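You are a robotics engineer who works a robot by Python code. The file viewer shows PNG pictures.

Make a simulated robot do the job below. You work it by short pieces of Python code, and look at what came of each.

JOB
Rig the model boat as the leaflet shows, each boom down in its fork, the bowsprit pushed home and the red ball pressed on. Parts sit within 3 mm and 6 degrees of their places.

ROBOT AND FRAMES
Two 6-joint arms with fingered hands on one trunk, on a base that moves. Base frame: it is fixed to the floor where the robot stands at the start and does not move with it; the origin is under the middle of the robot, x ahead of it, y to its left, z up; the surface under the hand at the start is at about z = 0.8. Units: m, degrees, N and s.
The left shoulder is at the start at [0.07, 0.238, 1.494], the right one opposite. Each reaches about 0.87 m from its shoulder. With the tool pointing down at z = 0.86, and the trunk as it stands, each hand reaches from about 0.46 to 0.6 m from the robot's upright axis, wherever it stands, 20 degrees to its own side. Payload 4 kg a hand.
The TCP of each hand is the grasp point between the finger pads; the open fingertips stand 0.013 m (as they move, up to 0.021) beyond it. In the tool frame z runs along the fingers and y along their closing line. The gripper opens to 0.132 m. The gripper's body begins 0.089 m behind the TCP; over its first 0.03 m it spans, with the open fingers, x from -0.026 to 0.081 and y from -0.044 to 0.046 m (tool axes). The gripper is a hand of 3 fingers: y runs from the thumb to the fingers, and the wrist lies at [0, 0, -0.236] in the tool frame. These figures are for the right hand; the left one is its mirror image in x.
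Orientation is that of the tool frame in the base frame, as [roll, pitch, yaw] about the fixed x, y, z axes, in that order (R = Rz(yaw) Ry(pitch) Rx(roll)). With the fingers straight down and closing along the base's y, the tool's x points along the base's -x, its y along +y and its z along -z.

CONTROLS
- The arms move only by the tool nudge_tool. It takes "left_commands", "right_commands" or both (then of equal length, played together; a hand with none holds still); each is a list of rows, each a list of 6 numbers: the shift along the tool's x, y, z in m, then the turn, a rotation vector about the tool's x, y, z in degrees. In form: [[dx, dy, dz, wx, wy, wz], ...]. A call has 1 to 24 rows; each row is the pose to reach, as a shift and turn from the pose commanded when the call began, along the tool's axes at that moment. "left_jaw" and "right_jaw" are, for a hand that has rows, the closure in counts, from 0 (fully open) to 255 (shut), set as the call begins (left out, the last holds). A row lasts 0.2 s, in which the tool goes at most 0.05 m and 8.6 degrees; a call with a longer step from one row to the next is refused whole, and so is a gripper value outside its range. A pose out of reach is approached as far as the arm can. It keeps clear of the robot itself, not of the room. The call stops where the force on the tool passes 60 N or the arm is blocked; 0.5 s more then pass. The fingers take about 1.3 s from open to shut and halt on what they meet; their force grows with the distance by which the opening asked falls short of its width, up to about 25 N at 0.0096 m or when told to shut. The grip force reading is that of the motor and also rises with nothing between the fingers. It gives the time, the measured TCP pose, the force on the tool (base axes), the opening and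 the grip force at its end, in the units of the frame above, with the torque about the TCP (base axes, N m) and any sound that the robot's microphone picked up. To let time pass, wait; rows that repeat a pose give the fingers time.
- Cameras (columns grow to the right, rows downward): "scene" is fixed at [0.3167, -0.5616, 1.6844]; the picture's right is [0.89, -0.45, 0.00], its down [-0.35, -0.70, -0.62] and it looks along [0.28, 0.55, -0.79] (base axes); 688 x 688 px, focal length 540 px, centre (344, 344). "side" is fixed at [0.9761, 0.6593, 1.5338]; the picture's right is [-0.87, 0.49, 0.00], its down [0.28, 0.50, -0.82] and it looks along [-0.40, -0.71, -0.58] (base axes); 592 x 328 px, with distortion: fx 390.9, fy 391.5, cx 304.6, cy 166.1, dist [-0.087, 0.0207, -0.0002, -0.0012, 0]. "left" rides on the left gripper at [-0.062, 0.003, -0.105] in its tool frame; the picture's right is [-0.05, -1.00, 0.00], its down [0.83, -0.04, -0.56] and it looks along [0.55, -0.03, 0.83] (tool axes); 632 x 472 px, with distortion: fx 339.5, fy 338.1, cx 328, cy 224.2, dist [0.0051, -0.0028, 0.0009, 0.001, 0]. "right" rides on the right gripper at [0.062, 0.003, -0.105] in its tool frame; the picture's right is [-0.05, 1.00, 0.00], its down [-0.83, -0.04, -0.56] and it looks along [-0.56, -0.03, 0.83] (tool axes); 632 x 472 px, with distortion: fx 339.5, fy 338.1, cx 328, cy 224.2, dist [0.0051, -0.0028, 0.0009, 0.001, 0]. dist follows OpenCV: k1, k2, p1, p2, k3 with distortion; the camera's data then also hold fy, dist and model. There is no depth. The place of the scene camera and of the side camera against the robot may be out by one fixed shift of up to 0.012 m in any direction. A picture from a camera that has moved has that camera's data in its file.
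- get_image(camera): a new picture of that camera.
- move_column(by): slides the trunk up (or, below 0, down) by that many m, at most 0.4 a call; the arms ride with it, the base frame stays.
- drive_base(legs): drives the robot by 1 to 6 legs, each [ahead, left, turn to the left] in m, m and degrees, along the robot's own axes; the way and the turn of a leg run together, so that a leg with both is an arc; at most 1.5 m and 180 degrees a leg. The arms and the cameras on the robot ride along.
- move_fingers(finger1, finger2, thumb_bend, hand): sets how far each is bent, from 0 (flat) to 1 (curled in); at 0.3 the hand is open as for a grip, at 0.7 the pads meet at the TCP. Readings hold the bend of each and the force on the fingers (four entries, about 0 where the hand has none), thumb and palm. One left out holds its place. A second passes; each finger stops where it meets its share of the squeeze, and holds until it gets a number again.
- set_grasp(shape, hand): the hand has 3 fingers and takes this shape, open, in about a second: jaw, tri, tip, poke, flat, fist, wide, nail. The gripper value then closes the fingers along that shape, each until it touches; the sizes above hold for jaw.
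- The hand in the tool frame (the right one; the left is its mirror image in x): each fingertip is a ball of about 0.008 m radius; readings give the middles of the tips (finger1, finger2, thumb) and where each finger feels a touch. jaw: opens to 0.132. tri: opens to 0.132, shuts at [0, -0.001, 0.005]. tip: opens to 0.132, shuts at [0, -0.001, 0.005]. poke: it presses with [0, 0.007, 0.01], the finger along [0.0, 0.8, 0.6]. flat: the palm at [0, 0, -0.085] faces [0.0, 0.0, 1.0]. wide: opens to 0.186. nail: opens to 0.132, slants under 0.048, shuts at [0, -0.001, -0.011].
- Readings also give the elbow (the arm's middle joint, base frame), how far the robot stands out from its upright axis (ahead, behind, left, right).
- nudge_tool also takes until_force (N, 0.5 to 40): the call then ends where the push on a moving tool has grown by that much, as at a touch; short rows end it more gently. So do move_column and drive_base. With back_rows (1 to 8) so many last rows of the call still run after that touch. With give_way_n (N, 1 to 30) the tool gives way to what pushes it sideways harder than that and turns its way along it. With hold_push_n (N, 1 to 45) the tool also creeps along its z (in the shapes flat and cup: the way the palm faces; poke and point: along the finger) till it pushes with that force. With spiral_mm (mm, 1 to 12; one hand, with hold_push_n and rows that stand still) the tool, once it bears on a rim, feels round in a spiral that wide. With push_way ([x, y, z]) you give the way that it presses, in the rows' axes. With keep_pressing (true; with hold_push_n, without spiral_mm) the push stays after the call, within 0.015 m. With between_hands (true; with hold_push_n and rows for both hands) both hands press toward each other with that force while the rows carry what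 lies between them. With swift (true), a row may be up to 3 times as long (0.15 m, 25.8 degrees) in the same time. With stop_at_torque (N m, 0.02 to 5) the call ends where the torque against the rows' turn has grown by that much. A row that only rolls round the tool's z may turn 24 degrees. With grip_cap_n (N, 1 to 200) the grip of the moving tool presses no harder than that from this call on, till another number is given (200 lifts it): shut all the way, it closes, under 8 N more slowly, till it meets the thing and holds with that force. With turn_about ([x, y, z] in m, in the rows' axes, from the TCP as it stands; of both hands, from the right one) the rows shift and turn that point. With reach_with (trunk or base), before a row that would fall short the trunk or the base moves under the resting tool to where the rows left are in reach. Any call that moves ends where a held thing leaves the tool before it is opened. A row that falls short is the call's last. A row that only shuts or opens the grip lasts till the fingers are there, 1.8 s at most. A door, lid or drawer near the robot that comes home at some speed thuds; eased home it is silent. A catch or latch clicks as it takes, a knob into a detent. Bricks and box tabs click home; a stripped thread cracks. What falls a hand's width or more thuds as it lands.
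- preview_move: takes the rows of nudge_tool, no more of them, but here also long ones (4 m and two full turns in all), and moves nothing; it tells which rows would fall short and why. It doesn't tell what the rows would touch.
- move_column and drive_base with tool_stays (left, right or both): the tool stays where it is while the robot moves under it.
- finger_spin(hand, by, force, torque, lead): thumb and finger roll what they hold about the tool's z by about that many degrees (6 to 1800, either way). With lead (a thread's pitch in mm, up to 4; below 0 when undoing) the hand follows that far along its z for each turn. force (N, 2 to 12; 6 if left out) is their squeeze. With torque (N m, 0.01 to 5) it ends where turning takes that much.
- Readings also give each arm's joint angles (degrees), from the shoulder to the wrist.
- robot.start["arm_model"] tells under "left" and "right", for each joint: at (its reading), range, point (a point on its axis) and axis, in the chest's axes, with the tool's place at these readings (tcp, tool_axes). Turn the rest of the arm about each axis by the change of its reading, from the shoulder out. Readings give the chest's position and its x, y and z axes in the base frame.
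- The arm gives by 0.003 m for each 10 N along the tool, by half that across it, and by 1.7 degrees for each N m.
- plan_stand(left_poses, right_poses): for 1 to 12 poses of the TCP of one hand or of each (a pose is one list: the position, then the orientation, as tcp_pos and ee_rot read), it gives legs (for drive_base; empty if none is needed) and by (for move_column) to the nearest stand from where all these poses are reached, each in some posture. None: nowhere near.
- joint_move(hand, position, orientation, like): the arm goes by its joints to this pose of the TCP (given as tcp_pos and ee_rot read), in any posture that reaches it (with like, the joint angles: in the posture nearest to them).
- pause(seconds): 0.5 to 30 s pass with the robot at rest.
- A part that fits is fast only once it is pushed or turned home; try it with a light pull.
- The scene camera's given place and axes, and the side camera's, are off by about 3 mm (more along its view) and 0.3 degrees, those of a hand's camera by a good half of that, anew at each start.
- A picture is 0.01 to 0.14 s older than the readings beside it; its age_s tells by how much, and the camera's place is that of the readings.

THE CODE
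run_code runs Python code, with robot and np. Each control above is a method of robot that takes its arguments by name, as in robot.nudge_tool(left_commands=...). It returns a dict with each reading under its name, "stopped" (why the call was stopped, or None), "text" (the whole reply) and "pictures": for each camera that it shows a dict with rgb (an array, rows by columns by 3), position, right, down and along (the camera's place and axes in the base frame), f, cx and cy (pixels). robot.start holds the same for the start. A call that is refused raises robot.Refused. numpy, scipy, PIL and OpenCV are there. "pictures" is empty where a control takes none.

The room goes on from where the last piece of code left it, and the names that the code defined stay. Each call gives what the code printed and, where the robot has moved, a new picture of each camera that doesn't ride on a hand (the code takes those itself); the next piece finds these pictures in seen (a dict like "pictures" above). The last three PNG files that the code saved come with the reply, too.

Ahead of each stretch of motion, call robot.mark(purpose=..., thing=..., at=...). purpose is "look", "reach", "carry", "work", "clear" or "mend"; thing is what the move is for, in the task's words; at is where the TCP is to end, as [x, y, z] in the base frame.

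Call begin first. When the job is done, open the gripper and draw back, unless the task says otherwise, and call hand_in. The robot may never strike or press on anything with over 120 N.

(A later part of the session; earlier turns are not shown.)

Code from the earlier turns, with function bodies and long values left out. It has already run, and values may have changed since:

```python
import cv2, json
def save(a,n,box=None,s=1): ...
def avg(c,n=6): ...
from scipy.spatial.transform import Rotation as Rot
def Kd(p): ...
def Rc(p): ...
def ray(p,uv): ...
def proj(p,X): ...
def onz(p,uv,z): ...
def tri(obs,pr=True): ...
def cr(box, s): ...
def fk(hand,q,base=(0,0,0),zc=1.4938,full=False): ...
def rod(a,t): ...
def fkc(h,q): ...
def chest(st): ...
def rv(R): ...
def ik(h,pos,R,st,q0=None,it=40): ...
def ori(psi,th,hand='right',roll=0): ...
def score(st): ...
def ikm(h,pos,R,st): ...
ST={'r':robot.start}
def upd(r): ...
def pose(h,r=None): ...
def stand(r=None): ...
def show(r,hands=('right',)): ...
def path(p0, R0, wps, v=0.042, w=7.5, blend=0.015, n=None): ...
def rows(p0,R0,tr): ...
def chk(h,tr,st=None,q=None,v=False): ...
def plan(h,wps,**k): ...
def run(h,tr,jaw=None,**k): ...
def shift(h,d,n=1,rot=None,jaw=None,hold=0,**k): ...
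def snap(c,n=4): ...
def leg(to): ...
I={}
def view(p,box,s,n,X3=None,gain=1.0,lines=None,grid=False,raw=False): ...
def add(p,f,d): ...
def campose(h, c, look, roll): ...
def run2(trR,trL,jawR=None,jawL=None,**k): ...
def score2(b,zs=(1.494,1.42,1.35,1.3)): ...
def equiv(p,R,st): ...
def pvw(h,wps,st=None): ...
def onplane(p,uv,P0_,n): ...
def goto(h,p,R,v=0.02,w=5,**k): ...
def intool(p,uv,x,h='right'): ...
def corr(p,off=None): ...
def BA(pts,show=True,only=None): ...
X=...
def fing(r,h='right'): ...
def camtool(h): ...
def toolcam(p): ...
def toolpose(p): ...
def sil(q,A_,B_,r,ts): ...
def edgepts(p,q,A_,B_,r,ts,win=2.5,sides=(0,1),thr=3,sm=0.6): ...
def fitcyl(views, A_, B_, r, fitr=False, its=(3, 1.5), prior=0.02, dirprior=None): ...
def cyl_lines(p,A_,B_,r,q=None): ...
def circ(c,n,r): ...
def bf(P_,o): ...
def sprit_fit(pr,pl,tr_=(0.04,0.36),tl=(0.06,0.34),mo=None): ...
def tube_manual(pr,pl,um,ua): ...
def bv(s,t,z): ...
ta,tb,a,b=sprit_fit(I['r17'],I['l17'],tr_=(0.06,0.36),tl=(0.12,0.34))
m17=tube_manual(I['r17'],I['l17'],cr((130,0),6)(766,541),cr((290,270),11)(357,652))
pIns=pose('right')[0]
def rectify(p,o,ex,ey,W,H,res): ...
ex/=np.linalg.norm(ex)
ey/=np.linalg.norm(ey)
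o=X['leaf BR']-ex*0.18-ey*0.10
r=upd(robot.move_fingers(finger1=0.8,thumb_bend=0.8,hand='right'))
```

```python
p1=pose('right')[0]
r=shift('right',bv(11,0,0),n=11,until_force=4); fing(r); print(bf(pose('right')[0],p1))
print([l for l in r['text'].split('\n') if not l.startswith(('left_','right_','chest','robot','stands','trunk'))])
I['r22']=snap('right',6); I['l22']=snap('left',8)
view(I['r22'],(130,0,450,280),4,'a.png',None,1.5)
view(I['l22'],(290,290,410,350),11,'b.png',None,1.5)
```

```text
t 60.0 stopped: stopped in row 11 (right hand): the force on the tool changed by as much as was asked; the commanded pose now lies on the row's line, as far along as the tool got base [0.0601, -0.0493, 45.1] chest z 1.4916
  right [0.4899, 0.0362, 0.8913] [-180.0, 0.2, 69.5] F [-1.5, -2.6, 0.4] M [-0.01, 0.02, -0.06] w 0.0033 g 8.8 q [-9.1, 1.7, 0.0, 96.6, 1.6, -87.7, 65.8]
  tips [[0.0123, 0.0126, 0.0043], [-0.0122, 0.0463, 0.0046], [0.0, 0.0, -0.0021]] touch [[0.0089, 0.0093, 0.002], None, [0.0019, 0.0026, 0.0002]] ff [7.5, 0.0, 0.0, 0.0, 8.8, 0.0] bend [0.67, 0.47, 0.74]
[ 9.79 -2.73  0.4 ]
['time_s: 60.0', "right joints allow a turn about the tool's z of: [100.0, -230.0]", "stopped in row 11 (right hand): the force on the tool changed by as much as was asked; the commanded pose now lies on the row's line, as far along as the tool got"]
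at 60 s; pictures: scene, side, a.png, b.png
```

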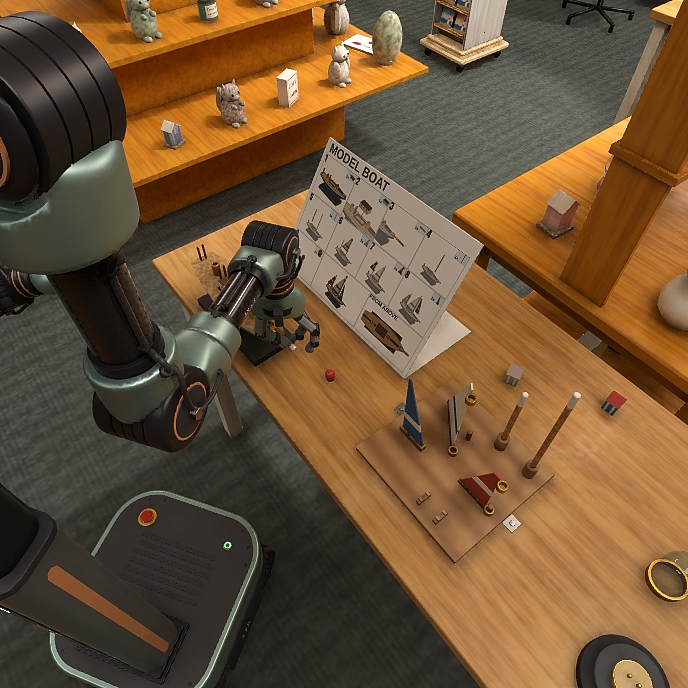

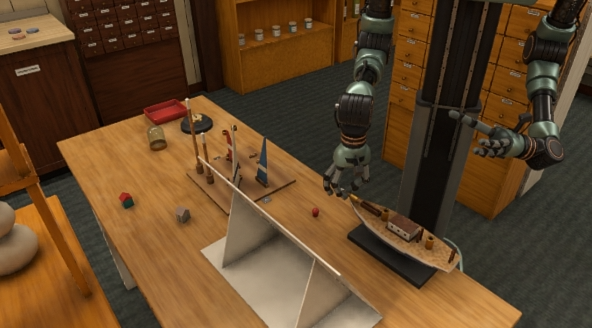

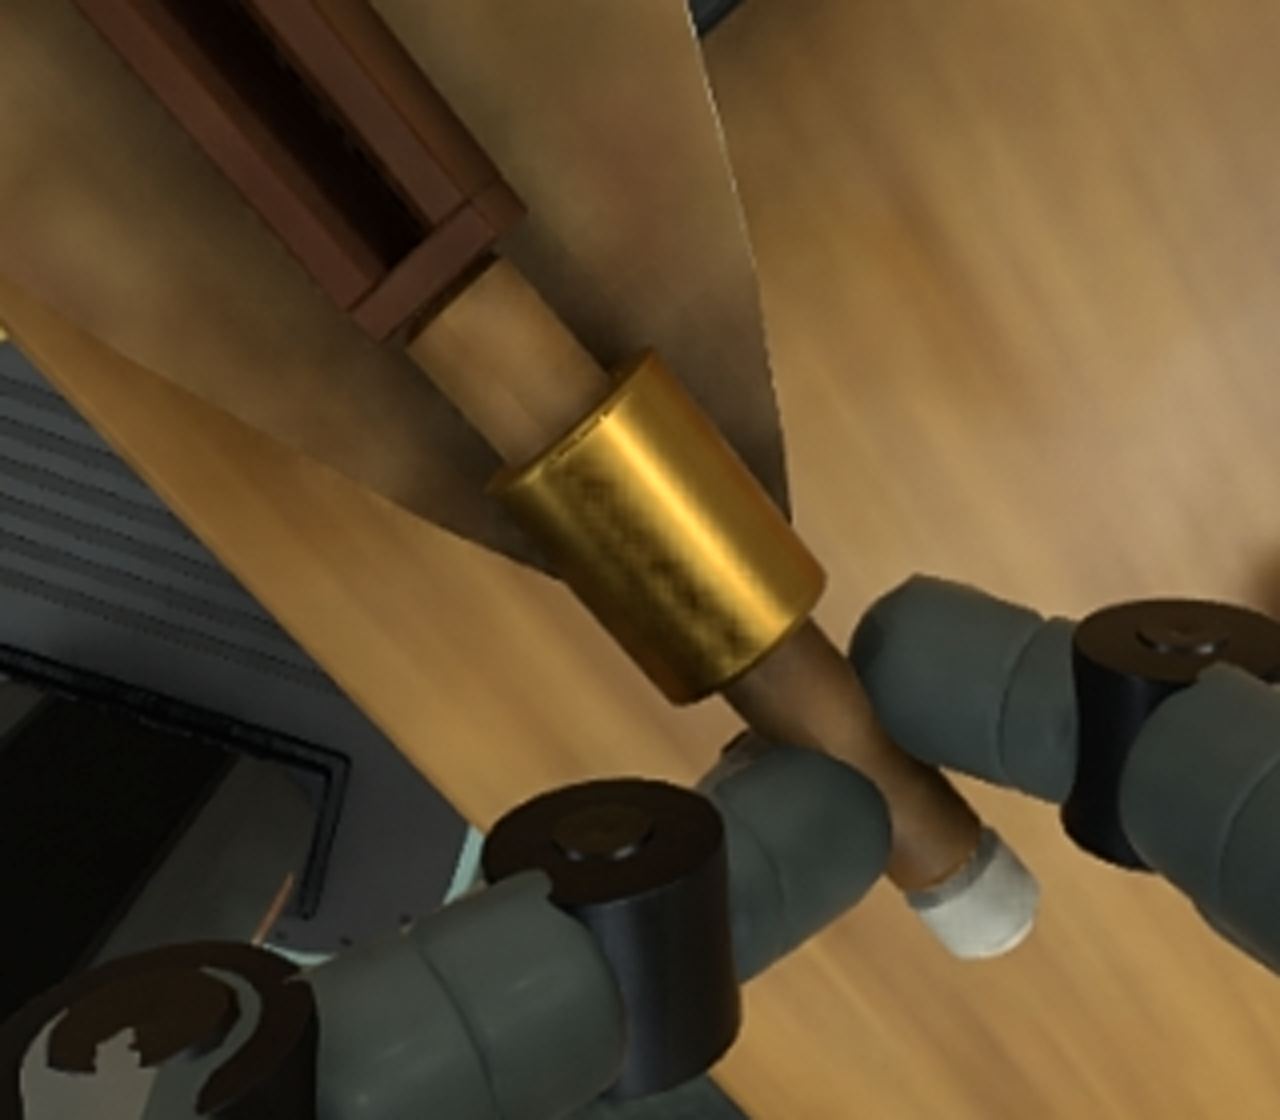

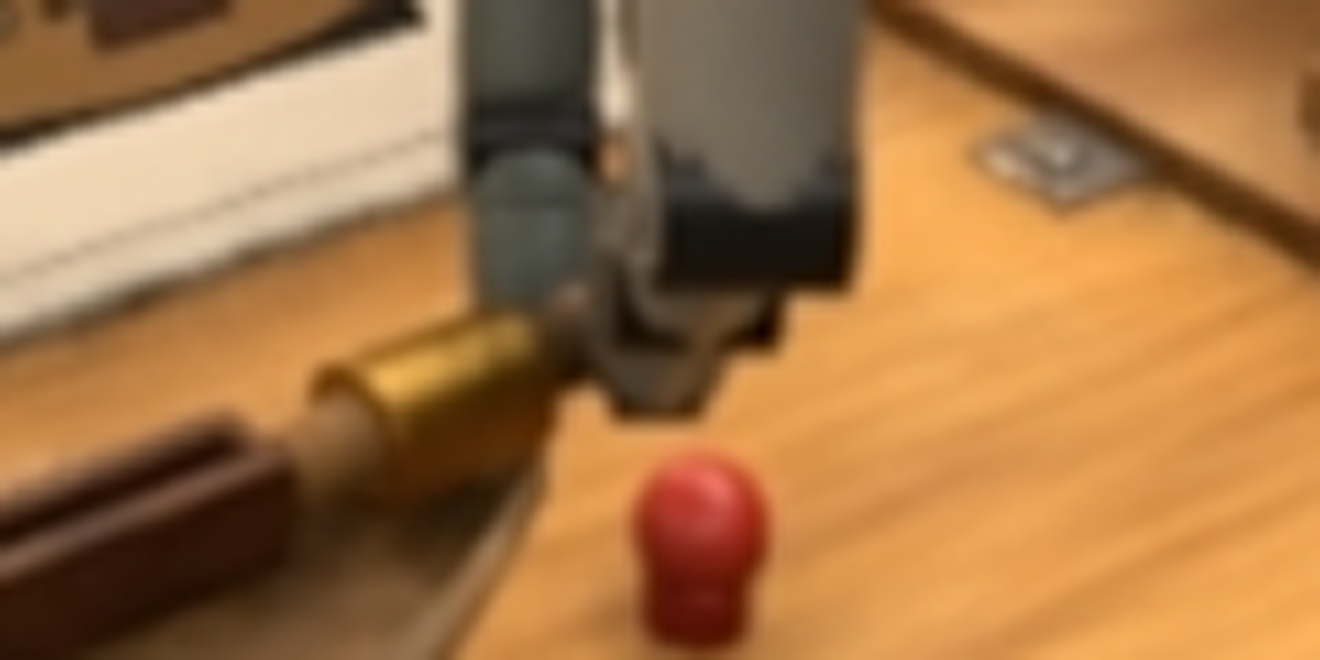

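```python
robot.mark(purpose='clear',thing='bowsprit',at=[0.495,0.02,0.94])
r=upd(robot.set_grasp(shape='jaw',hand='right')); show(r)
I['r23']=snap('right',6); I['l23']=snap('left',8)
O=np.array([*X['sock main'][:2],0])
c=corr(I['r23'])
view(I['r23'],(130,0,450,280),4,'a.png',None,1.5)
view(I['l23'],(290,290,410,350),11,'b.png',None,1.5)
mt=X['main top']; mh=X['main holder top']; print(mt,mh)
zg=0.99; mg=mh+(mt-mh)*(zg-mh[2])/(mt[2]-mh[2]); Rm=ori(10,5)
pm=mg-Rm[:,2]*0.004; print(pm)
p0,R0=pose('right')
tr=plan('right',[(p0+[0.002,-0.01,0.05],R0),((0.53,-0.20,0.985),ori(40,50)),((0.60,-0.37,1.0),ori(12,12)),(pm-Rm[:,2]*0.04,Rm)],blend=0.02); chk('right',tr,v=True)
print(robot.preview_move(right_commands=rows(*pose('right'),tr+[(pm,Rm)]))['text'])
```

```text
t 60.9 stopped: None base [0.0602, -0.0493, 45.1] chest z 1.4917
  right [0.4914, 0.0375, 0.8915] [-180.0, 0.1, 69.6] F [-0.2, -0.3, 0.6] M [0.0, 0.02, 0.01] w 0.1232 g 0.0 q [-9.1, 1.6, 0.0, 96.7, 1.6, -87.7, 65.8]
[ 0.7749 -0.3502  1.0582] [ 0.7758 -0.3498  0.8377]
[ 0.7712 -0.3507  0.9903]
[0.4923 0.0331 0.9111] [-10.   2.   0. 101.   2. -91.  66.] 11 elbow [ 0.2704 -0.1912  1.1713] wrist [0.4927 0.0334 1.1475]
[0.4951 0.0165 0.94  ] [-13.   6.   0. 108.   6. -94.  68.] 15 elbow [ 0.2733 -0.2178  1.1745] wrist [0.4917 0.0119 1.1763]
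[ 0.5002 -0.0148  0.9495] [-21.  15.   0. 115.  14. -86.  77.] 24 elbow [ 0.2785 -0.2821  1.192 ] wrist [ 0.4815 -0.0389  1.1841]
[ 0.5056 -0.0484  0.956 ] [-30.  26.   0. 120.  21. -74.  88.] 24 elbow [ 0.2942 -0.3503  1.2289] wrist [ 0.4705 -0.0904  1.186 ]
[ 0.511  -0.082   0.9624] [-41.  39.   0. 123.  22. -58. 102.] 21 elbow [ 0.3217 -0.4083  1.285 ] wrist [ 0.4586 -0.1404  1.1854]
[ 0.5164 -0.1157  0.9689] [-53.  52.   0. 124.  14. -41. 125.] 13 elbow [ 0.3603 -0.4431  1.3508] wrist [ 0.4459 -0.1888  1.1824]
[ 0.5219 -0.1493  0.9753] [-65.  64.   0. 123. -12. -31. 163.] 1 elbow [ 0.4027 -0.4502  1.407 ] wrist [ 0.433  -0.2338  1.1775]
[ 0.5275 -0.1827  0.9816] [-76.  72.   0. 120. -44. -33. 203.] -31 elbow [ 0.4335 -0.443   1.4397] wrist [ 0.4203 -0.2767  1.1702]
[ 0.5356 -0.2128  0.986 ] [-80.  70.   0. 117. -61. -37. 220.] -48 elbow [ 0.4192 -0.451   1.443 ] wrist [ 0.4077 -0.3102  1.1593]
[ 0.5463 -0.2397  0.9885] [-78.  62.   0. 112. -72. -39. 227.] -55 elbow [ 0.3805 -0.4652  1.4325] wrist [ 0.3958 -0.3342  1.1444]
[ 0.5573 -0.2662  0.9908] [-76.  56.   0. 107. -83. -41. 235.] -63 elbow [ 0.3464 -0.4719  1.4194] wrist [ 0.3862 -0.3556  1.1273]
[ 0.5682 -0.2927  0.9932] [-73.  50.   0. 102. -91. -44. 242.] -70 elbow [ 0.3187 -0.4727  1.4041] wrist [ 0.379  -0.3748  1.1087]
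[ 0.5791 -0.3193  0.9955] [-70.  45.   0.  95. -98. -48. 249.] -77 elbow [ 0.2976 -0.4692  1.3865] wrist [ 0.3744 -0.3916  1.089 ]
[ 0.5902 -0.3456  0.9978] [ -66.   42.    0.   89. -103.  -53.  256.] -84 elbow [ 0.2829 -0.4623  1.3671] wrist [ 0.3729 -0.4062  1.0684]
[ 0.6082 -0.365   0.9992] [ -61.   39.    0.   82. -105.  -56.  260.] -88 elbow [ 0.2784 -0.4519  1.3448] wrist [ 0.3819 -0.4132  1.0478]
[ 0.6444 -0.3658  0.9979] [ -55.   40.    0.   77. -106.  -55.  262.] -90 elbow [ 0.2942 -0.4424  1.3284] wrist [ 0.4157 -0.411   1.0374]
[ 0.6851 -0.362   0.996 ] [ -49.   41.    0.   71. -107.  -54.  264.] -92 elbow [ 0.3119 -0.4283  1.3089] wrist [ 0.4546 -0.4047  1.027 ]
[ 0.7177 -0.359   0.9945] [ -42.   41.    0.   65. -110.  -52.  267.] -95 elbow [ 0.3268 -0.4135  1.2924] wrist [ 0.4862 -0.4     1.0188]
[ 0.732  -0.3577  0.9938] [ -39.   41.    0.   62. -112.  -51.  269.] -97 elbow [ 0.3338 -0.4057  1.2849] wrist [ 0.4999 -0.3984  1.015 ]
right 19 margins [11, 15, 24, 24, 21, 13, 1, -31, -48, -55, -63, -70, -77, -84, -88, -90, -92, -95, -97] maxstep 40 q end [ -39.   41.    0.   62. -112.  -51.  269.] elbow [ 0.3338 -0.4057  1.2849] wrist [ 0.4999 -0.3984  1.015 ]
right hand would fall short: row 8, 9, 10, 11, 12, 13, 14, 15, 16, 17, 18, 19, 20 (row 8: joint 1 at its end (1 is at the shoulder); short by 0.032 m and 7.0 degrees; another posture of the arm reaches the last pose; with reach_with the robot looks for a place from which the rows are in reach)
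right fingertips at the last pose, as now bent (base frame): [[0.792, -0.421, 1.001], [0.789, -0.423, 0.977], [0.764, -0.278, 0.989]]
at 61 s; pictures: scene, side, a.png, b.png
```

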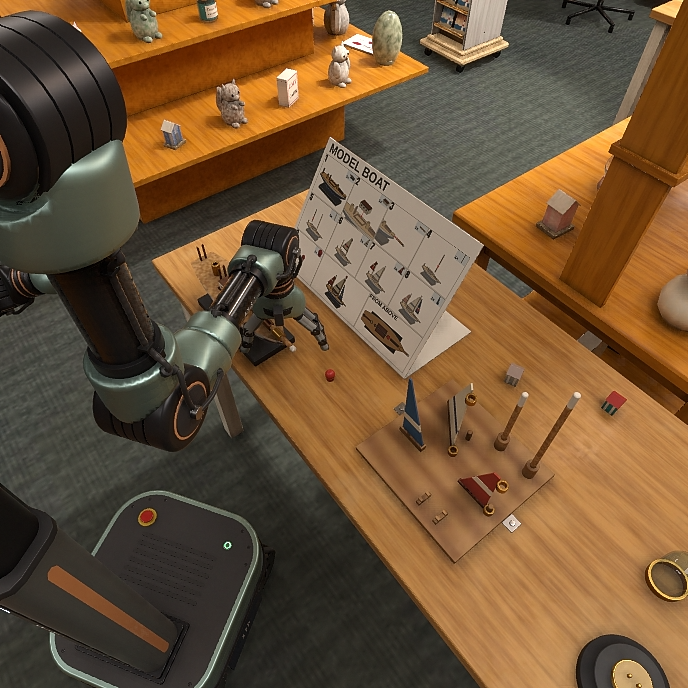

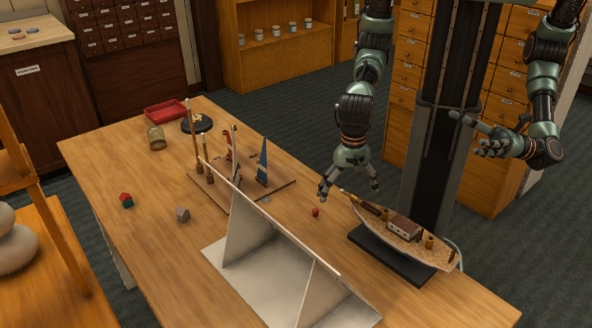

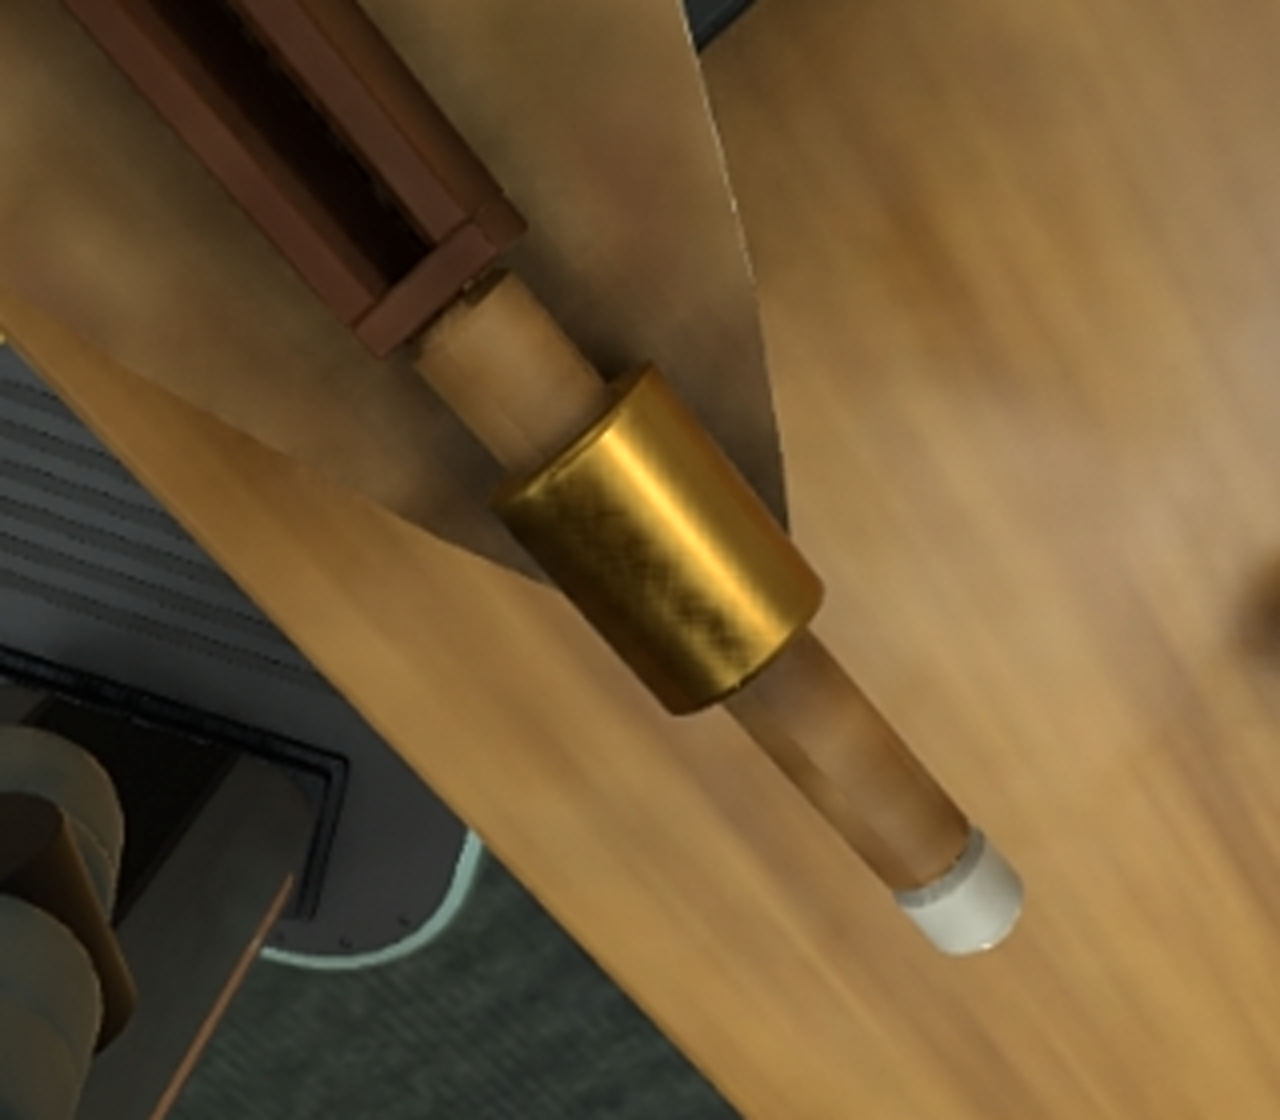

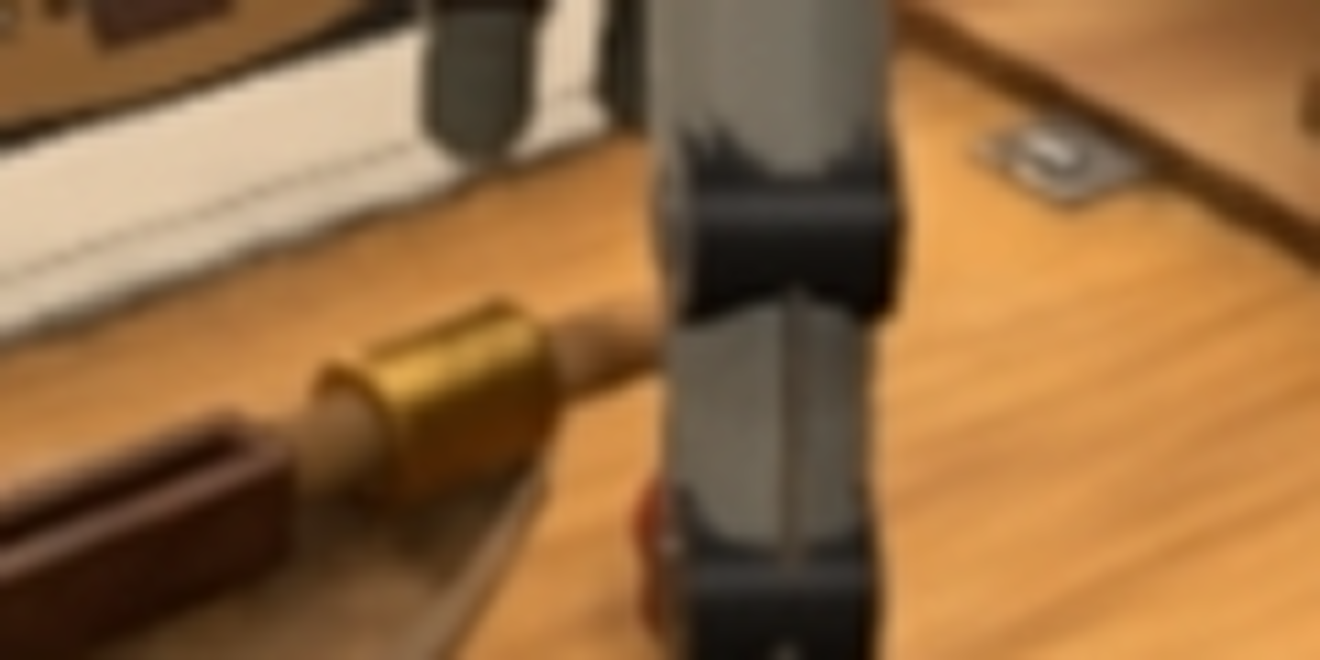

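```python
def fkw(h,q,st=None):
    o,Rch=chest(st or stand()); p,R,js,a=fkc(h,q); return o+Rch@p,Rch@R,js@Rch.T+o
HANDP=[((0,0,0.005),0.012),((0.012,0.03,-0.015),0.012),((-0.012,0.03,-0.015),0.012),((0,-0.035,-0.015),0.012),((0.012,0.048,-0.048),0.016),((-0.012,0.048,-0.048),0.016),((0,-0.05,-0.046),0.016),((0,0,-0.115),0.048),((0.066,0.003,-0.11),0.022),((0,0,-0.17),0.045),((0,0,-0.236),0.068),((-0.04,0,-0.115),0.02),((0.012,0.04,-0.08),0.014),((-0.012,0.04,-0.08),0.014),((0,-0.04,-0.08),0.014)]
OPENP=[((0.012,0.074,0.005),0.01),((-0.012,0.074,0.005),0.01),((0,-0.075,0.004),0.01),((0.012,0.066,-0.04),0.016),((-0.012,0.066,-0.04),0.016),((0,-0.068,-0.04),0.016)]
def seg(a,b,n=14): return np.linspace(np.array(a,float),np.array(b,float),n)
def sailpts(luff_lo,luff_hi,clew): return np.vstack([seg(np.array(luff_lo)+(np.array(luff_hi)-luff_lo)*t,np.array(clew)+(np.array(luff_hi)-clew)*t,8) for t in np.linspace(0,1,14)])
OBS={'mainmast':seg(mh,mt+[0,0,.003],20),'mizmast':seg(X['miz holder top'],X['miz top']+[0,0,.003]),
'mainsail':sailpts((0.678,-0.266,0.81),(0.678,-0.266,1.005),(0.733,-0.168,0.812)),'red':sailpts((0.675,-0.383,0.81),(0.675,-0.383,0.93),(0.6614,-0.3085,0.812)),
'jib':sailpts((0.621,-0.182,0.81),(0.621,-0.182,0.982),(0.632,-0.235,0.81)),
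'leaf':np.vstack([seg(np.array([0.692,-0.081,0.8])*(1-t)+X['leaf TR']*t,np.array([0.6,0.325,0.8])*(1-t)+X['leaf TL']*t,25) for t in np.linspace(0,1,18)]),
'boat':np.vstack([seg(O+bv(-145,0,895),O+bv(195,0,920),30),seg(O+bv(-60,35,882),O+bv(190,35,882)),seg(O+bv(-60,-35,882),O+bv(190,-35,882))]),'ball':np.array([X['ball']+[0,0,.006]])}
def clear(h,poses,qs=None,op=False,skip=(),st=None):
    best={}
    for i,(p,R) in enumerate(poses):
        sg=np.array([1 if h=='right' else -1,1,1])
        Sp=[(p+R@(np.array(c)*sg),r_) for c,r_ in HANDP+(OPENP if op else [])]
        if qs is not None:
            js=fkw(h,qs[i],st)[2]; Sp+=[(js[2],0.078)]+[(js[2]+(js[4]-js[2])*t,0.058) for t in (0.25,0.5,0.75)]
        C_=np.array([s[0] for s in Sp]); rr=np.array([s[1] for s in Sp])
        for k,Pn in OBS.items():
            if k in skip: continue
            d=(np.linalg.norm(C_[:,None]-Pn[None],axis=2).min(1)-rr-0.004); j=d.argmin()
            if k not in best or d[j]<best[k][0]: best[k]=(d[j],i,j)
        d=(C_[:,2]-rr-0.808).min()
        if 'table' not in best or d<best['table'][0]: best['table']=(d,i,0)
    print('  clear mm',{k:(int(v[0]*1000),v[1],int(v[2])) for k,v in best.items() if v[0]<0.07})
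def qpath(h,tr,st=None,q=None):
    st=st or stand(); q=np.array(q if q is not None else ST['r'][h+'_joint angles'],float); out=[]
    for p,R in tr: q=ik(h,p,R,st,q)[0]; out.append(q)
    return out
pl=p0+[0.004,-0.03,0.07]
q1=ik('right',pl,R0,stand(),ST['r']['right_joint angles'])[0]
for pe,Re in [(pm-Rm[:,2]*0.05,Rm),(pm-Rm[:,2]*0.05+[0,0,0.03],Rm),(np.array([0.66,-0.37,1.03]),Rm)]:
    q2,m,_=ik('right',pe,Re,stand(),[-39,41,0,62,68,51,89]); print(q1.round(),q2.round(),m)
    qs=[q1+(q2-q1)*t for t in np.linspace(0,1,21)]; ps=[fkw('right',q)[:2] for q in qs]
    print(np.array([p for p,R in ps])[::2].round(3).tolist()); clear('right',ps,qs,op=True)
```

```text
[ -13.    8.    0.  112.    8. -100.   69.] [-41.  40.   0.  64.  69.  52.  88.] 25.033472200799075
[[0.496, 0.007, 0.962], [0.508, 0.016, 0.926], [0.521, 0.017, 0.898], [0.537, 0.01, 0.877], [0.558, -0.009, 0.863], [0.585, -0.04, 0.858], [0.616, -0.084, 0.861], [0.649, -0.141, 0.875], [0.68, -0.209, 0.901], [0.706, -0.284, 0.941], [0.722, -0.36, 0.995]]
  clear mm {'mainmast': (26, 18, 15), 'mizmast': (30, 17, 15), 'mainsail': (-13, 18, 3), 'red': (7, 18, 19), 'jib': (-15, 16, 6), 'leaf': (48, 11, 15), 'boat': (-8, 6, 3), 'ball': (21, 9, 0), 'table': (22, 11, 0)}
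[ -13.    8.    0.  112.    8. -100.   69.] [-48.  46.   0.  73.  79.  54.  83.] 17.623700365001653
[[0.496, 0.007, 0.962], [0.505, 0.015, 0.929], [0.515, 0.015, 0.904], [0.528, 0.008, 0.887], [0.547, -0.01, 0.878], [0.573, -0.041, 0.878], [0.605, -0.085, 0.885], [0.64, -0.141, 0.902], [0.674, -0.209, 0.93], [0.702, -0.284, 0.97], [0.722, -0.359, 1.025]]
  clear mm {'mainmast': (28, 18, 15), 'mizmast': (32, 17, 15), 'mainsail': (-12, 17, 0), 'red': (24, 18, 19), 'jib': (-14, 16, 6), 'leaf': (64, 11, 15), 'boat': (-11, 7, 3), 'ball': (36, 9, 0), 'table': (40, 10, 0)}
[ -13.    8.    0.  112.    8. -100.   69.] [-57.  43.   0.  80.  79.  60.  81.] 8.522753268504502
[[0.496, 0.007, 0.962], [0.501, 0.014, 0.929], [0.505, 0.015, 0.904], [0.513, 0.007, 0.889], [0.526, -0.012, 0.883], [0.546, -0.043, 0.884], [0.571, -0.089, 0.893], [0.599, -0.147, 0.91], [0.626, -0.217, 0.938], [0.647, -0.293, 0.978], [0.66, -0.37, 1.03]]
  clear mm {'mainsail': (4, 16, 15), 'red': (23, 18, 16), 'jib': (-8, 15, 0), 'boat': (-9, 4, 0), 'ball': (45, 6, 16), 'table': (45, 9, 0)}
at 61 s; pictures: none, as the robot has not moved
```

```python
seed=[-20,40,0,60,130,-60,-60]
for st in [stand(),(0.06,-0.05,45,1.42),(0.10,-0.12,38,1.493),(0.12,-0.15,33,1.42),(0.15,-0.15,33,1.493)]:
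  print(st)
  for z in (0.99,1.03):
    print('  z',z,[(psi,)+tuple(int(v) for v in (lambda o:(o[1],o[0][3],o[0][4],o[0][5]))(ik('right',(0.772,-0.352,z),ori(psi,8),st,seed))) for psi in (25,35,45,55,65)])
  print('  lifted',[(psi,)+tuple(int(v) for v in (lambda o:(o[1],o[0][3],o[0][4],o[0][5]))(ik('right',(0.772,-0.352,1.10),ori(psi,8),st,seed))) for psi in (25,35,45,55,65)])
  print('  miz',[(psi,)+tuple(int(v) for v in (lambda o:(o[1],o[0][3],o[0][4],o[0][5]))(ik('right',(0.763,-0.29,0.957),ori(psi,8),st,seed))) for psi in (55,65,75)])
  print('  place',[(psi,)+tuple(int(v) for v in (lambda o:(o[1],o[0][1],o[0][4],o[0][5]))(ik('right',(0.469,0.152,1.08),ori(psi,8),st,[-10,5,0,110,90,-40,-30]))) for psi in (65,80,95,105)])
```

```text
(0.0602, -0.0493, 45.1, 1.4917)
  z 0.99 [(25, -50, 41, 214, -53), (35, -99, 10, 188, -72), (45, -99, 28, 188, -70), (55, -99, 28, 181, -77), (65, -99, 28, 176, -84)]
  z 1.03 [(25, -67, 57, 231, -50), (35, -45, 42, 209, -59), (45, -99, 7, 180, -81), (55, -99, 28, 184, -78), (65, -99, 28, 178, -85)]
  lifted [(25, -101, 76, 265, -60), (35, -79, 65, 243, -60), (45, -54, 50, 218, -66), (55, -25, 26, 189, -81), (65, -99, 32, 186, -83)]
  miz [(55, -99, 28, 176, -73), (65, -99, 3, 159, -93), (75, -99, 9, 154, -93)]
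  place [(65, 6, -2, 100, -21), (80, 19, 10, 103, -31), (95, 27, 18, 107, -44), (105, 30, 21, 108, -56)]
(0.06, -0.05, 45, 1.42)
  z 0.99 [(25, -81, 66, 245, -51), (35, -59, 54, 223, -57), (45, -35, 35, 199, -69), (55, -99, 27, 186, -78), (65, -99, 28, 180, -86)]
  z 1.03 [(25, -102, 76, 266, -61), (35, -80, 65, 244, -60), (45, -55, 51, 219, -66), (55, -27, 28, 191, -80), (65, -99, 28, 183, -86)]
  lifted [(25, -99, 90, 280, -80), (35, -99, 80, 286, -88), (45, -99, 66, 278, -93), (55, -70, 53, 234, -80), (65, -31, 30, 195, -88)]
  miz [(55, -10, 17, 174, -80), (65, -99, 28, 173, -82), (75, -99, 28, 167, -91)]
  place [(65, 5, -3, 69, -23), (80, 20, 14, 86, -27), (95, 26, 25, 102, -38), (105, 32, 28, 107, -50)]
(0.1, -0.12, 38, 1.493)
  z 0.99 [(25, -54, 65, 218, -39), (35, -34, 55, 198, -46), (45, -17, 41, 181, -59), (55, -99, 10, 159, -81), (65, -99, 3, 148, -93)]
  z 1.03 [(25, -70, 76, 234, -37), (35, -49, 68, 213, -42), (45, -29, 57, 193, -52), (55, -11, 42, 175, -66), (65, -99, 10, 151, -89)]
  lifted [(25, -102, 92, 266, -48), (35, -84, 85, 248, -48), (45, -62, 76, 226, -50), (55, -39, 65, 203, -57), (65, -16, 51, 180, -70)]
  miz [(55, -9, 15, 158, -75), (65, -99, 3, 146, -88), (75, -99, 3, 138, -96)]
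  place [(65, -16, -25, 77, -33), (80, -5, -14, 75, -44), (95, 3, -5, 79, -57), (105, 7, -1, 82, -66)]
(0.12, -0.15, 33, 1.42)
  z 0.99 [(25, -79, 90, 243, -29), (35, -55, 84, 219, -32), (45, -33, 75, 197, -40), (55, -14, 65, 178, -51), (65, 1, 52, 162, -66)]
  z 1.03 [(25, -99, 98, 263, -35), (35, -77, 92, 241, -35), (45, -54, 85, 218, -39), (55, -30, 75, 194, -47), (65, -10, 64, 174, -60)]
  lifted [(25, -99, 111, 282, -53), (35, -99, 105, 281, -63), (45, -99, 96, 278, -76), (55, -99, 88, 230, -48), (65, -61, 78, 225, -64)]
  miz [(55, -3, 67, 167, -46), (65, 8, 55, 155, -60), (75, 14, 39, 142, -77)]
  place [(65, -42, -51, 53, -50), (80, -25, -34, 52, -59), (95, -12, -21, 59, -69), (105, -6, -15, 64, -76)]
(0.15, -0.15, 33, 1.493)
  z 0.99 [(25, -51, 75, 215, -33), (35, -32, 69, 196, -39), (45, -16, 60, 180, -48), (55, -2, 48, 166, -62), (65, 3, 28, 151, -79)]
  z 1.03 [(25, -68, 86, 232, -31), (35, -47, 80, 211, -35), (45, -28, 72, 192, -43), (55, -12, 62, 176, -54), (65, 2, 50, 161, -68)]
  lifted [(25, -99, 102, 263, -39), (35, -82, 96, 246, -40), (45, -62, 89, 226, -42), (55, -40, 80, 204, -48), (65, -19, 70, 183, -58)]
  miz [(55, 3, 47, 160, -58), (65, 4, 29, 147, -74), (75, -99, 5, 132, -91)]
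  place [(65, -31, -40, 72, -41), (80, -20, -29, 65, -51), (95, -11, -20, 66, -63), (105, -6, -15, 68, -71)]
at 61 s; pictures: none, as the robot has not moved
```

```python
from scipy.interpolate import PchipInterpolator, CubicSpline
def jpath(h,qs,pe,Re,ts=None,v=0.046,w=8.0):
    qs=np.array(qs,float); ts=np.linspace(0,1,len(qs)) if ts is None else np.array(ts)
    f=PchipInterpolator(ts,qs); u=np.linspace(0,1,200); ps=[fkw(h,f(t))[:2] for t in u]
    p0,R0=pose(h); e0=p0-ps[0][0]; e1=pe-ps[-1][0]; r0=rv(R0@ps[0][1].T); r1=rv(Re@ps[-1][1].T)
    ps=[(p+e0*(1-t)+e1*t,Rot.from_rotvec(r0*(1-t)+r1*t).as_matrix()@R) for (p,R),t in zip(ps,u)]
    d=[max(np.linalg.norm(ps[i+1][0]-ps[i][0])/v,np.degrees(np.linalg.norm(rv(ps[i][1].T@ps[i+1][1])))/w) for i in range(199)]; s=np.r_[0,np.cumsum(d)]
    N=int(np.ceil(s[-1]+1.2)); wt=np.ones(N); wt[0]=.5; wt[-1]=.4; ix=[int(np.argmin(np.abs(s-x))) for x in np.cumsum(wt)/wt.sum()*s[-1]]
    return [ps[i] for i in ix],[f(u[i]) for i in ix]
zg=1.0; mg=mh+(mt-mh)*(zg-mh[2])/(mt[2]-mh[2]); Rm=ori(12,4); pm=mg-Rm[:,2]*0.004
pe=pm-Rm[:,2]*0.045
qe=ik('right',pe,Rm,stand(),[-39,41,0,62,68,51,89])[0]; print(qe.round())
q0=np.array(ST['r']['right_joint angles']); q1=ik('right',p0+[0.008,-0.015,0.055],R0,stand(),q0)[0]
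qb=ik('right',np.array([0.645,-0.33,1.06]),ori(13,4),stand(),qe)[0]; print(qb.round())
tr,qs=jpath('right',[q0,q1,[-14,14,0,113,10,-50,78],[-25,25,0,113,22,0,88],qb,qe],pe,Rm,ts=[0,0.1,0.32,0.55,0.83,1])
for (p,R),q in zip(tr,qs): print(p.round(3),q.round())
clear('right',tr[2:],qs[2:]); print(len(tr))
print(robot.preview_move(right_commands=rows(*pose('right'),tr[:24]))['text'])
```

```text
[-41.  42.   0.  63.  67.  53.  91.]
[-63.  47.   0.  91.  83.  64.  74.]
[0.492 0.031 0.913] [ -9.   3.   0. 101.   3. -93.  66.]
[0.507 0.025 0.951] [-11.   6.   0. 109.   6. -96.  68.]
[0.533 0.041 0.962] [-11.   8.   0. 110.   7. -89.  70.]
[0.56  0.06  0.975] [-12.   9.   0. 111.   7. -81.  72.]
[0.579 0.076 0.988] [-12.  10.   0. 112.   8. -74.  73.]
[0.6   0.093 1.007] [-13.  12.   0. 113.   9. -65.  75.]
[0.617 0.108 1.027] [-13.  13.   0. 113.   9. -57.  77.]
[0.632 0.12  1.049] [-14.  15.   0. 113.  10. -47.  79.]
[0.642 0.127 1.072] [-16.  16.   0. 113.  12. -38.  81.]
[0.645 0.131 1.096] [-18.  19.   0. 113.  14. -27.  84.]
[0.644 0.128 1.117] [-20.  21.   0. 113.  17. -17.  86.]
[0.638 0.119 1.141] [-23.  24.   0. 113.  20.  -5.  88.]
[0.627 0.091 1.157] [-29.  28.   0. 112.  27.   9.  87.]
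[0.622 0.046 1.148] [-35.  31.   0. 111.  37.  21.  85.]
[0.623 0.007 1.136] [-40.  34.   0. 109.  44.  29.  84.]
[ 0.628 -0.041  1.122] [-44.  37.   0. 107.  52.  36.  82.]
[ 0.632 -0.084  1.109] [-48.  39.   0. 105.  58.  42.  80.]
[ 0.636 -0.129  1.097] [-52.  41.   0. 103.  64.  47.  79.]
[ 0.639 -0.164  1.089] [-54.  42.   0. 102.  68.  51.  78.]
[ 0.641 -0.209  1.079] [-57.  43.   0.  99.  73.  55.  76.]
[ 0.643 -0.26   1.071] [-61.  45.   0.  97.  78.  60.  75.]
[ 0.644 -0.301  1.066] [-63.  46.   0.  94.  82.  63.  74.]
[ 0.649 -0.346  1.055] [-63.  46.   0.  88.  83.  64.  74.]
[ 0.68  -0.373  1.042] [-56.  45.   0.  77.  79.  62.  80.]
[ 0.718 -0.367  1.015] [-45.  43.   0.  66.  70.  56.  89.]
[ 0.727 -0.36   1.003] [-41.  42.   0.  63.  67.  53.  91.]
  clear mm {'mainmast': (27, 23, 0), 'mizmast': (59, 23, 3), 'mainsail': (35, 23, 6), 'red': (49, 23, 7), 'boat': (54, 0, 0)}
26
every row is in reach
right fingertips at the last pose, as now bent (base frame): [[0.701, -0.443, 1.057], [0.7, -0.446, 1.033], [0.672, -0.301, 1.037]]
at 61 s; pictures: scene, side
```

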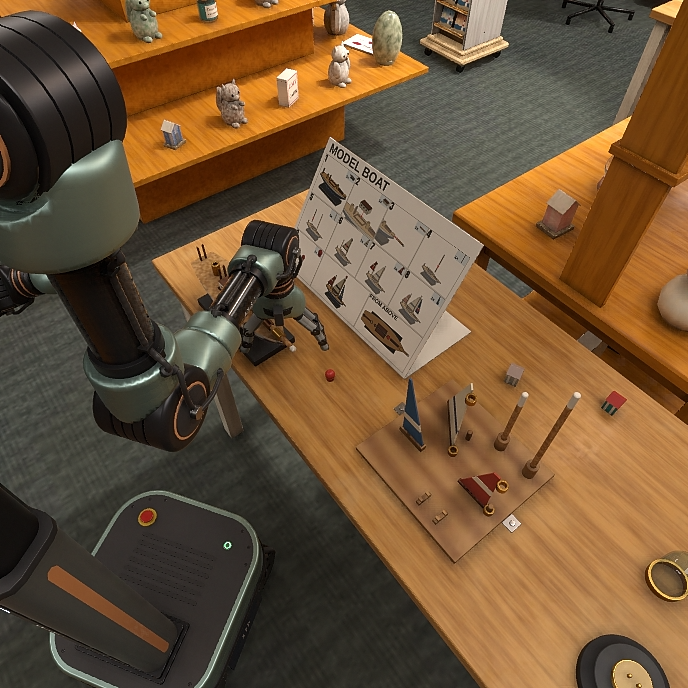

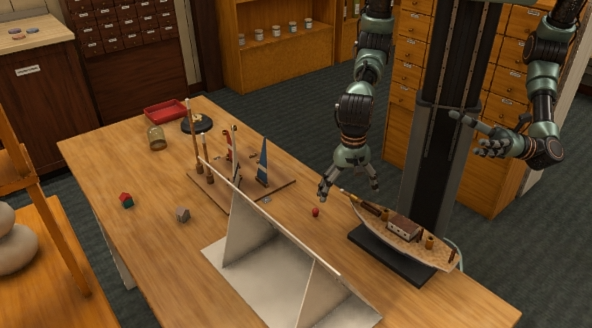

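```python
robot.mark(purpose='reach',thing='tall mast',at=pm.round(4).tolist())
r=run('right',tr[:16],jaw=185)
if r['right_joint angles'][5]>15 and r['stopped'] is None:
    tr2=plan('right',[(tr[21][0],tr[21][1]),(tr[22][0],tr[22][1]),(tr[23][0],tr[23][1]),(pe,Rm)],blend=0.012)
    qs2=qpath('right',tr2); chk('right',tr2); clear('right',tr2,qs2)
    r=run('right',tr2); fing(r)
    I['r24']=snap('right',6); I['l24']=snap('left',8)
    view(I['r24'],(0,0,632,472),2,'a.png',list(X.values()),1.5)
    view(I['l24'],(250,290,370,380),11,'b.png',None,1.4)
```

```text
Traceback (most recent call last):
  File "code53", line 3, in <module>
    r=run('right',tr[:16],jaw=185)
  File "code9", line 50, in run
    r=upd(robot.nudge_tool(**a,**k)); show(r,(h,)); return r
          ~~~~~~~~~~~~~~~~^^^^^^^^^
Refused: row 4 steps farther than a row can; nothing moved
at 61 s; pictures: scene, side
```

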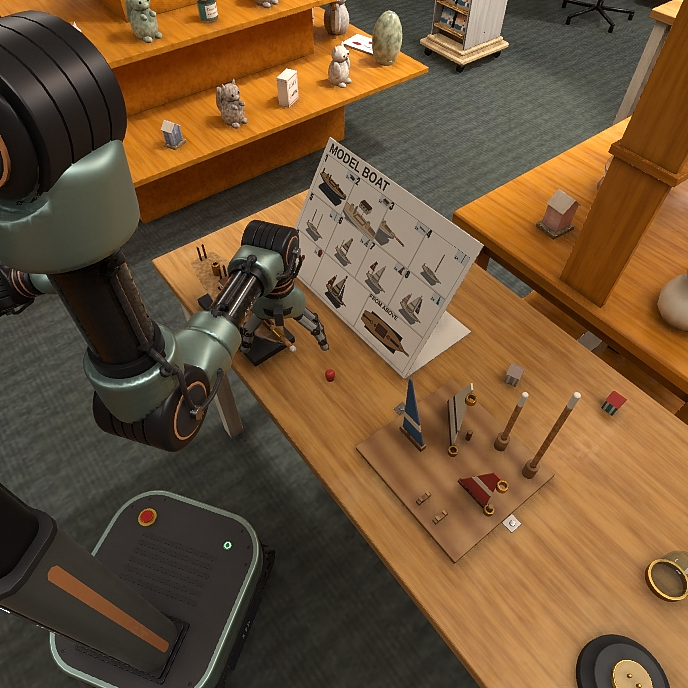

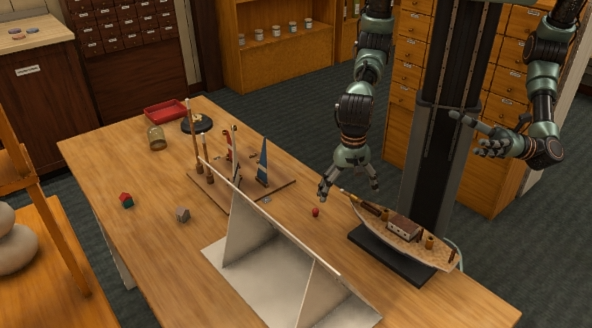

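```python
trO=tr
tr,qs=jpath('right',[q0,q1,[-14,14,0,113,10,-50,78],[-25,25,0,113,22,0,88],qb,qe],pe,Rm,ts=[0,0.1,0.32,0.55,0.83,1],v=0.043,w=7.3)
k=[i for i,(p,R) in enumerate(tr) if p[1]<-0.02][0]+1
print(k,robot.preview_move(right_commands=rows(*pose('right'),tr[:24]))['text'][:80])
r=run('right',tr[:k],jaw=185)
if r['right_joint angles'][5]>15 and r['stopped'] is None:
    tr2=plan('right',[trO[21],trO[22],trO[23],(pe,Rm)],blend=0.012)
    qs2=qpath('right',tr2); chk('right',tr2); clear('right',tr2,qs2)
    r=run('right',tr2); fing(r)
    I['r24']=snap('right',6); I['l24']=snap('left',8)
    view(I['r24'],(0,0,632,472),2,'a.png',list(X.values()),1.5)
    view(I['l24'],(250,290,370,380),11,'b.png',None,1.4)
```

```text
17 every row is in reach
right fingertips at the last pose, as now bent (base frame
Traceback (most recent call last):
  File "code54", line 6, in <module>
    r=run('right',tr[:k],jaw=185)
  File "code9", line 50, in run
    r=upd(robot.nudge_tool(**a,**k)); show(r,(h,)); return r
          ~~~~~~~~~~~~~~~~^^^^^^^^^
Refused: row 6 steps farther than a row can; nothing moved
at 61 s; pictures: scene, side
```

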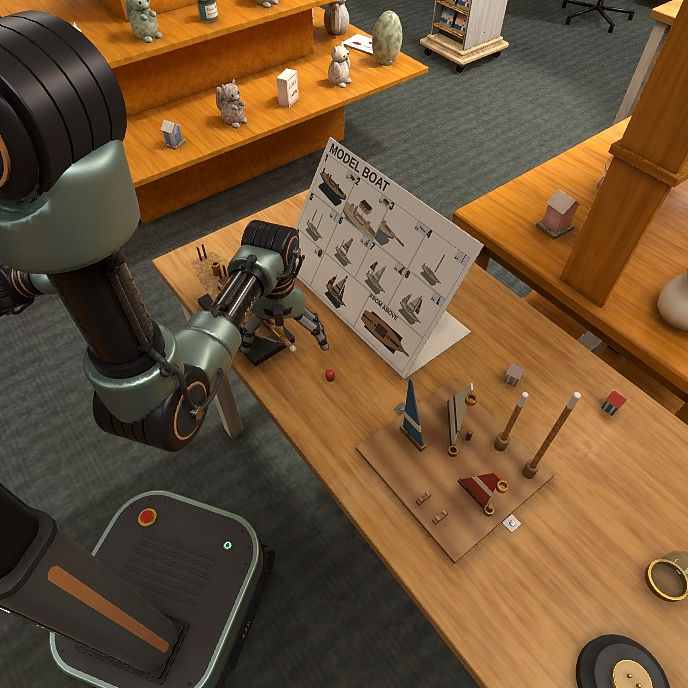

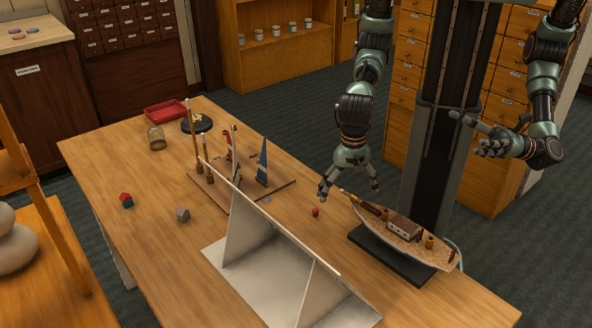

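```python
def jpath(h,qs,pe,Re,ts=None,v=0.046,w=7.9):
    qs=np.array(qs,float); ts=np.linspace(0,1,len(qs)) if ts is None else np.array(ts)
    f=PchipInterpolator(ts,qs); p0,R0=pose(h); a,b=fkw(h,f(0)),fkw(h,f(1))
    e0=p0-a[0]; e1=pe-b[0]; r0=rv(R0@a[1].T); r1=rv(Re@b[1].T)
    def at(t):
        p,R,_=fkw(h,f(t)); return p+e0*(1-t)+e1*t,Rot.from_rotvec(r0*(1-t)+r1*t).as_matrix()@R
    u=np.linspace(0,1,300); ps=[at(t) for t in u]
    d=[max(np.linalg.norm(ps[i+1][0]-ps[i][0])/v,np.degrees(np.linalg.norm(rv(ps[i][1].T@ps[i+1][1])))/w) for i in range(299)]; s=np.r_[0,np.cumsum(d)]
    N=int(np.ceil(s[-1]+1.2)); wt=np.ones(N); wt[0]=.5; wt[-1]=.4; tt=np.interp(np.cumsum(wt)/wt.sum()*s[-1],s,u)
    return [at(t) for t in tt],[f(t) for t in tt]
def steps(h,tr):
    ps=[pose(h)]+list(tr); rw=np.array([[0]*6]+rows(*pose(h),tr))
    print('max step',max(np.linalg.norm(ps[i+1][0]-ps[i][0]) for i in range(len(tr))).round(4),max(np.degrees(np.linalg.norm(rv(ps[i][1].T@ps[i+1][1]))) for i in range(len(tr))).round(2),np.linalg.norm(np.diff(rw[:,3:],axis=0),axis=1).max().round(2))
tr,qs=jpath('right',[q0,q1,[-14,14,0,113,10,-50,78],[-25,25,0,113,22,0,88],qb,qe],pe,Rm,ts=[0,0.1,0.32,0.55,0.83,1],v=0.045,w=7.7)
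k=[i for i,(p,R) in enumerate(tr) if p[1]<-0.02][0]+1; steps('right',tr[:k])
print(k,robot.preview_move(right_commands=rows(*pose('right'),tr[:24]))['text'][:80])
r=run('right',tr[:k],jaw=185)
if r['right_joint angles'][5]>15 and r['stopped'] is None:
    tr2=plan('right',[trO[21],trO[22],trO[23],(pe,Rm)],blend=0.012)
    qs2=qpath('right',tr2); chk('right',tr2); clear('right',tr2,qs2)
    r=run('right',tr2); fing(r)
    I['r24']=snap('right',6); I['l24']=snap('left',8)
    view(I['r24'],(0,0,632,472),2,'a.png',list(X.values()),1.5)
    view(I['l24'],(250,290,370,380),11,'b.png',None,1.4)
```

```text
max step 0.0439 9.72 9.84
16 every row is in reach
right fingertips at the last pose, as now bent (base frame
Traceback (most recent call last):
  File "code55", line 18, in <module>
    r=run('right',tr[:k],jaw=185)
  File "code9", line 50, in run
    r=upd(robot.nudge_tool(**a,**k)); show(r,(h,)); return r
          ~~~~~~~~~~~~~~~~^^^^^^^^^
Refused: row 3 steps farther than a row can; nothing moved
at 61 s; pictures: scene, side
```

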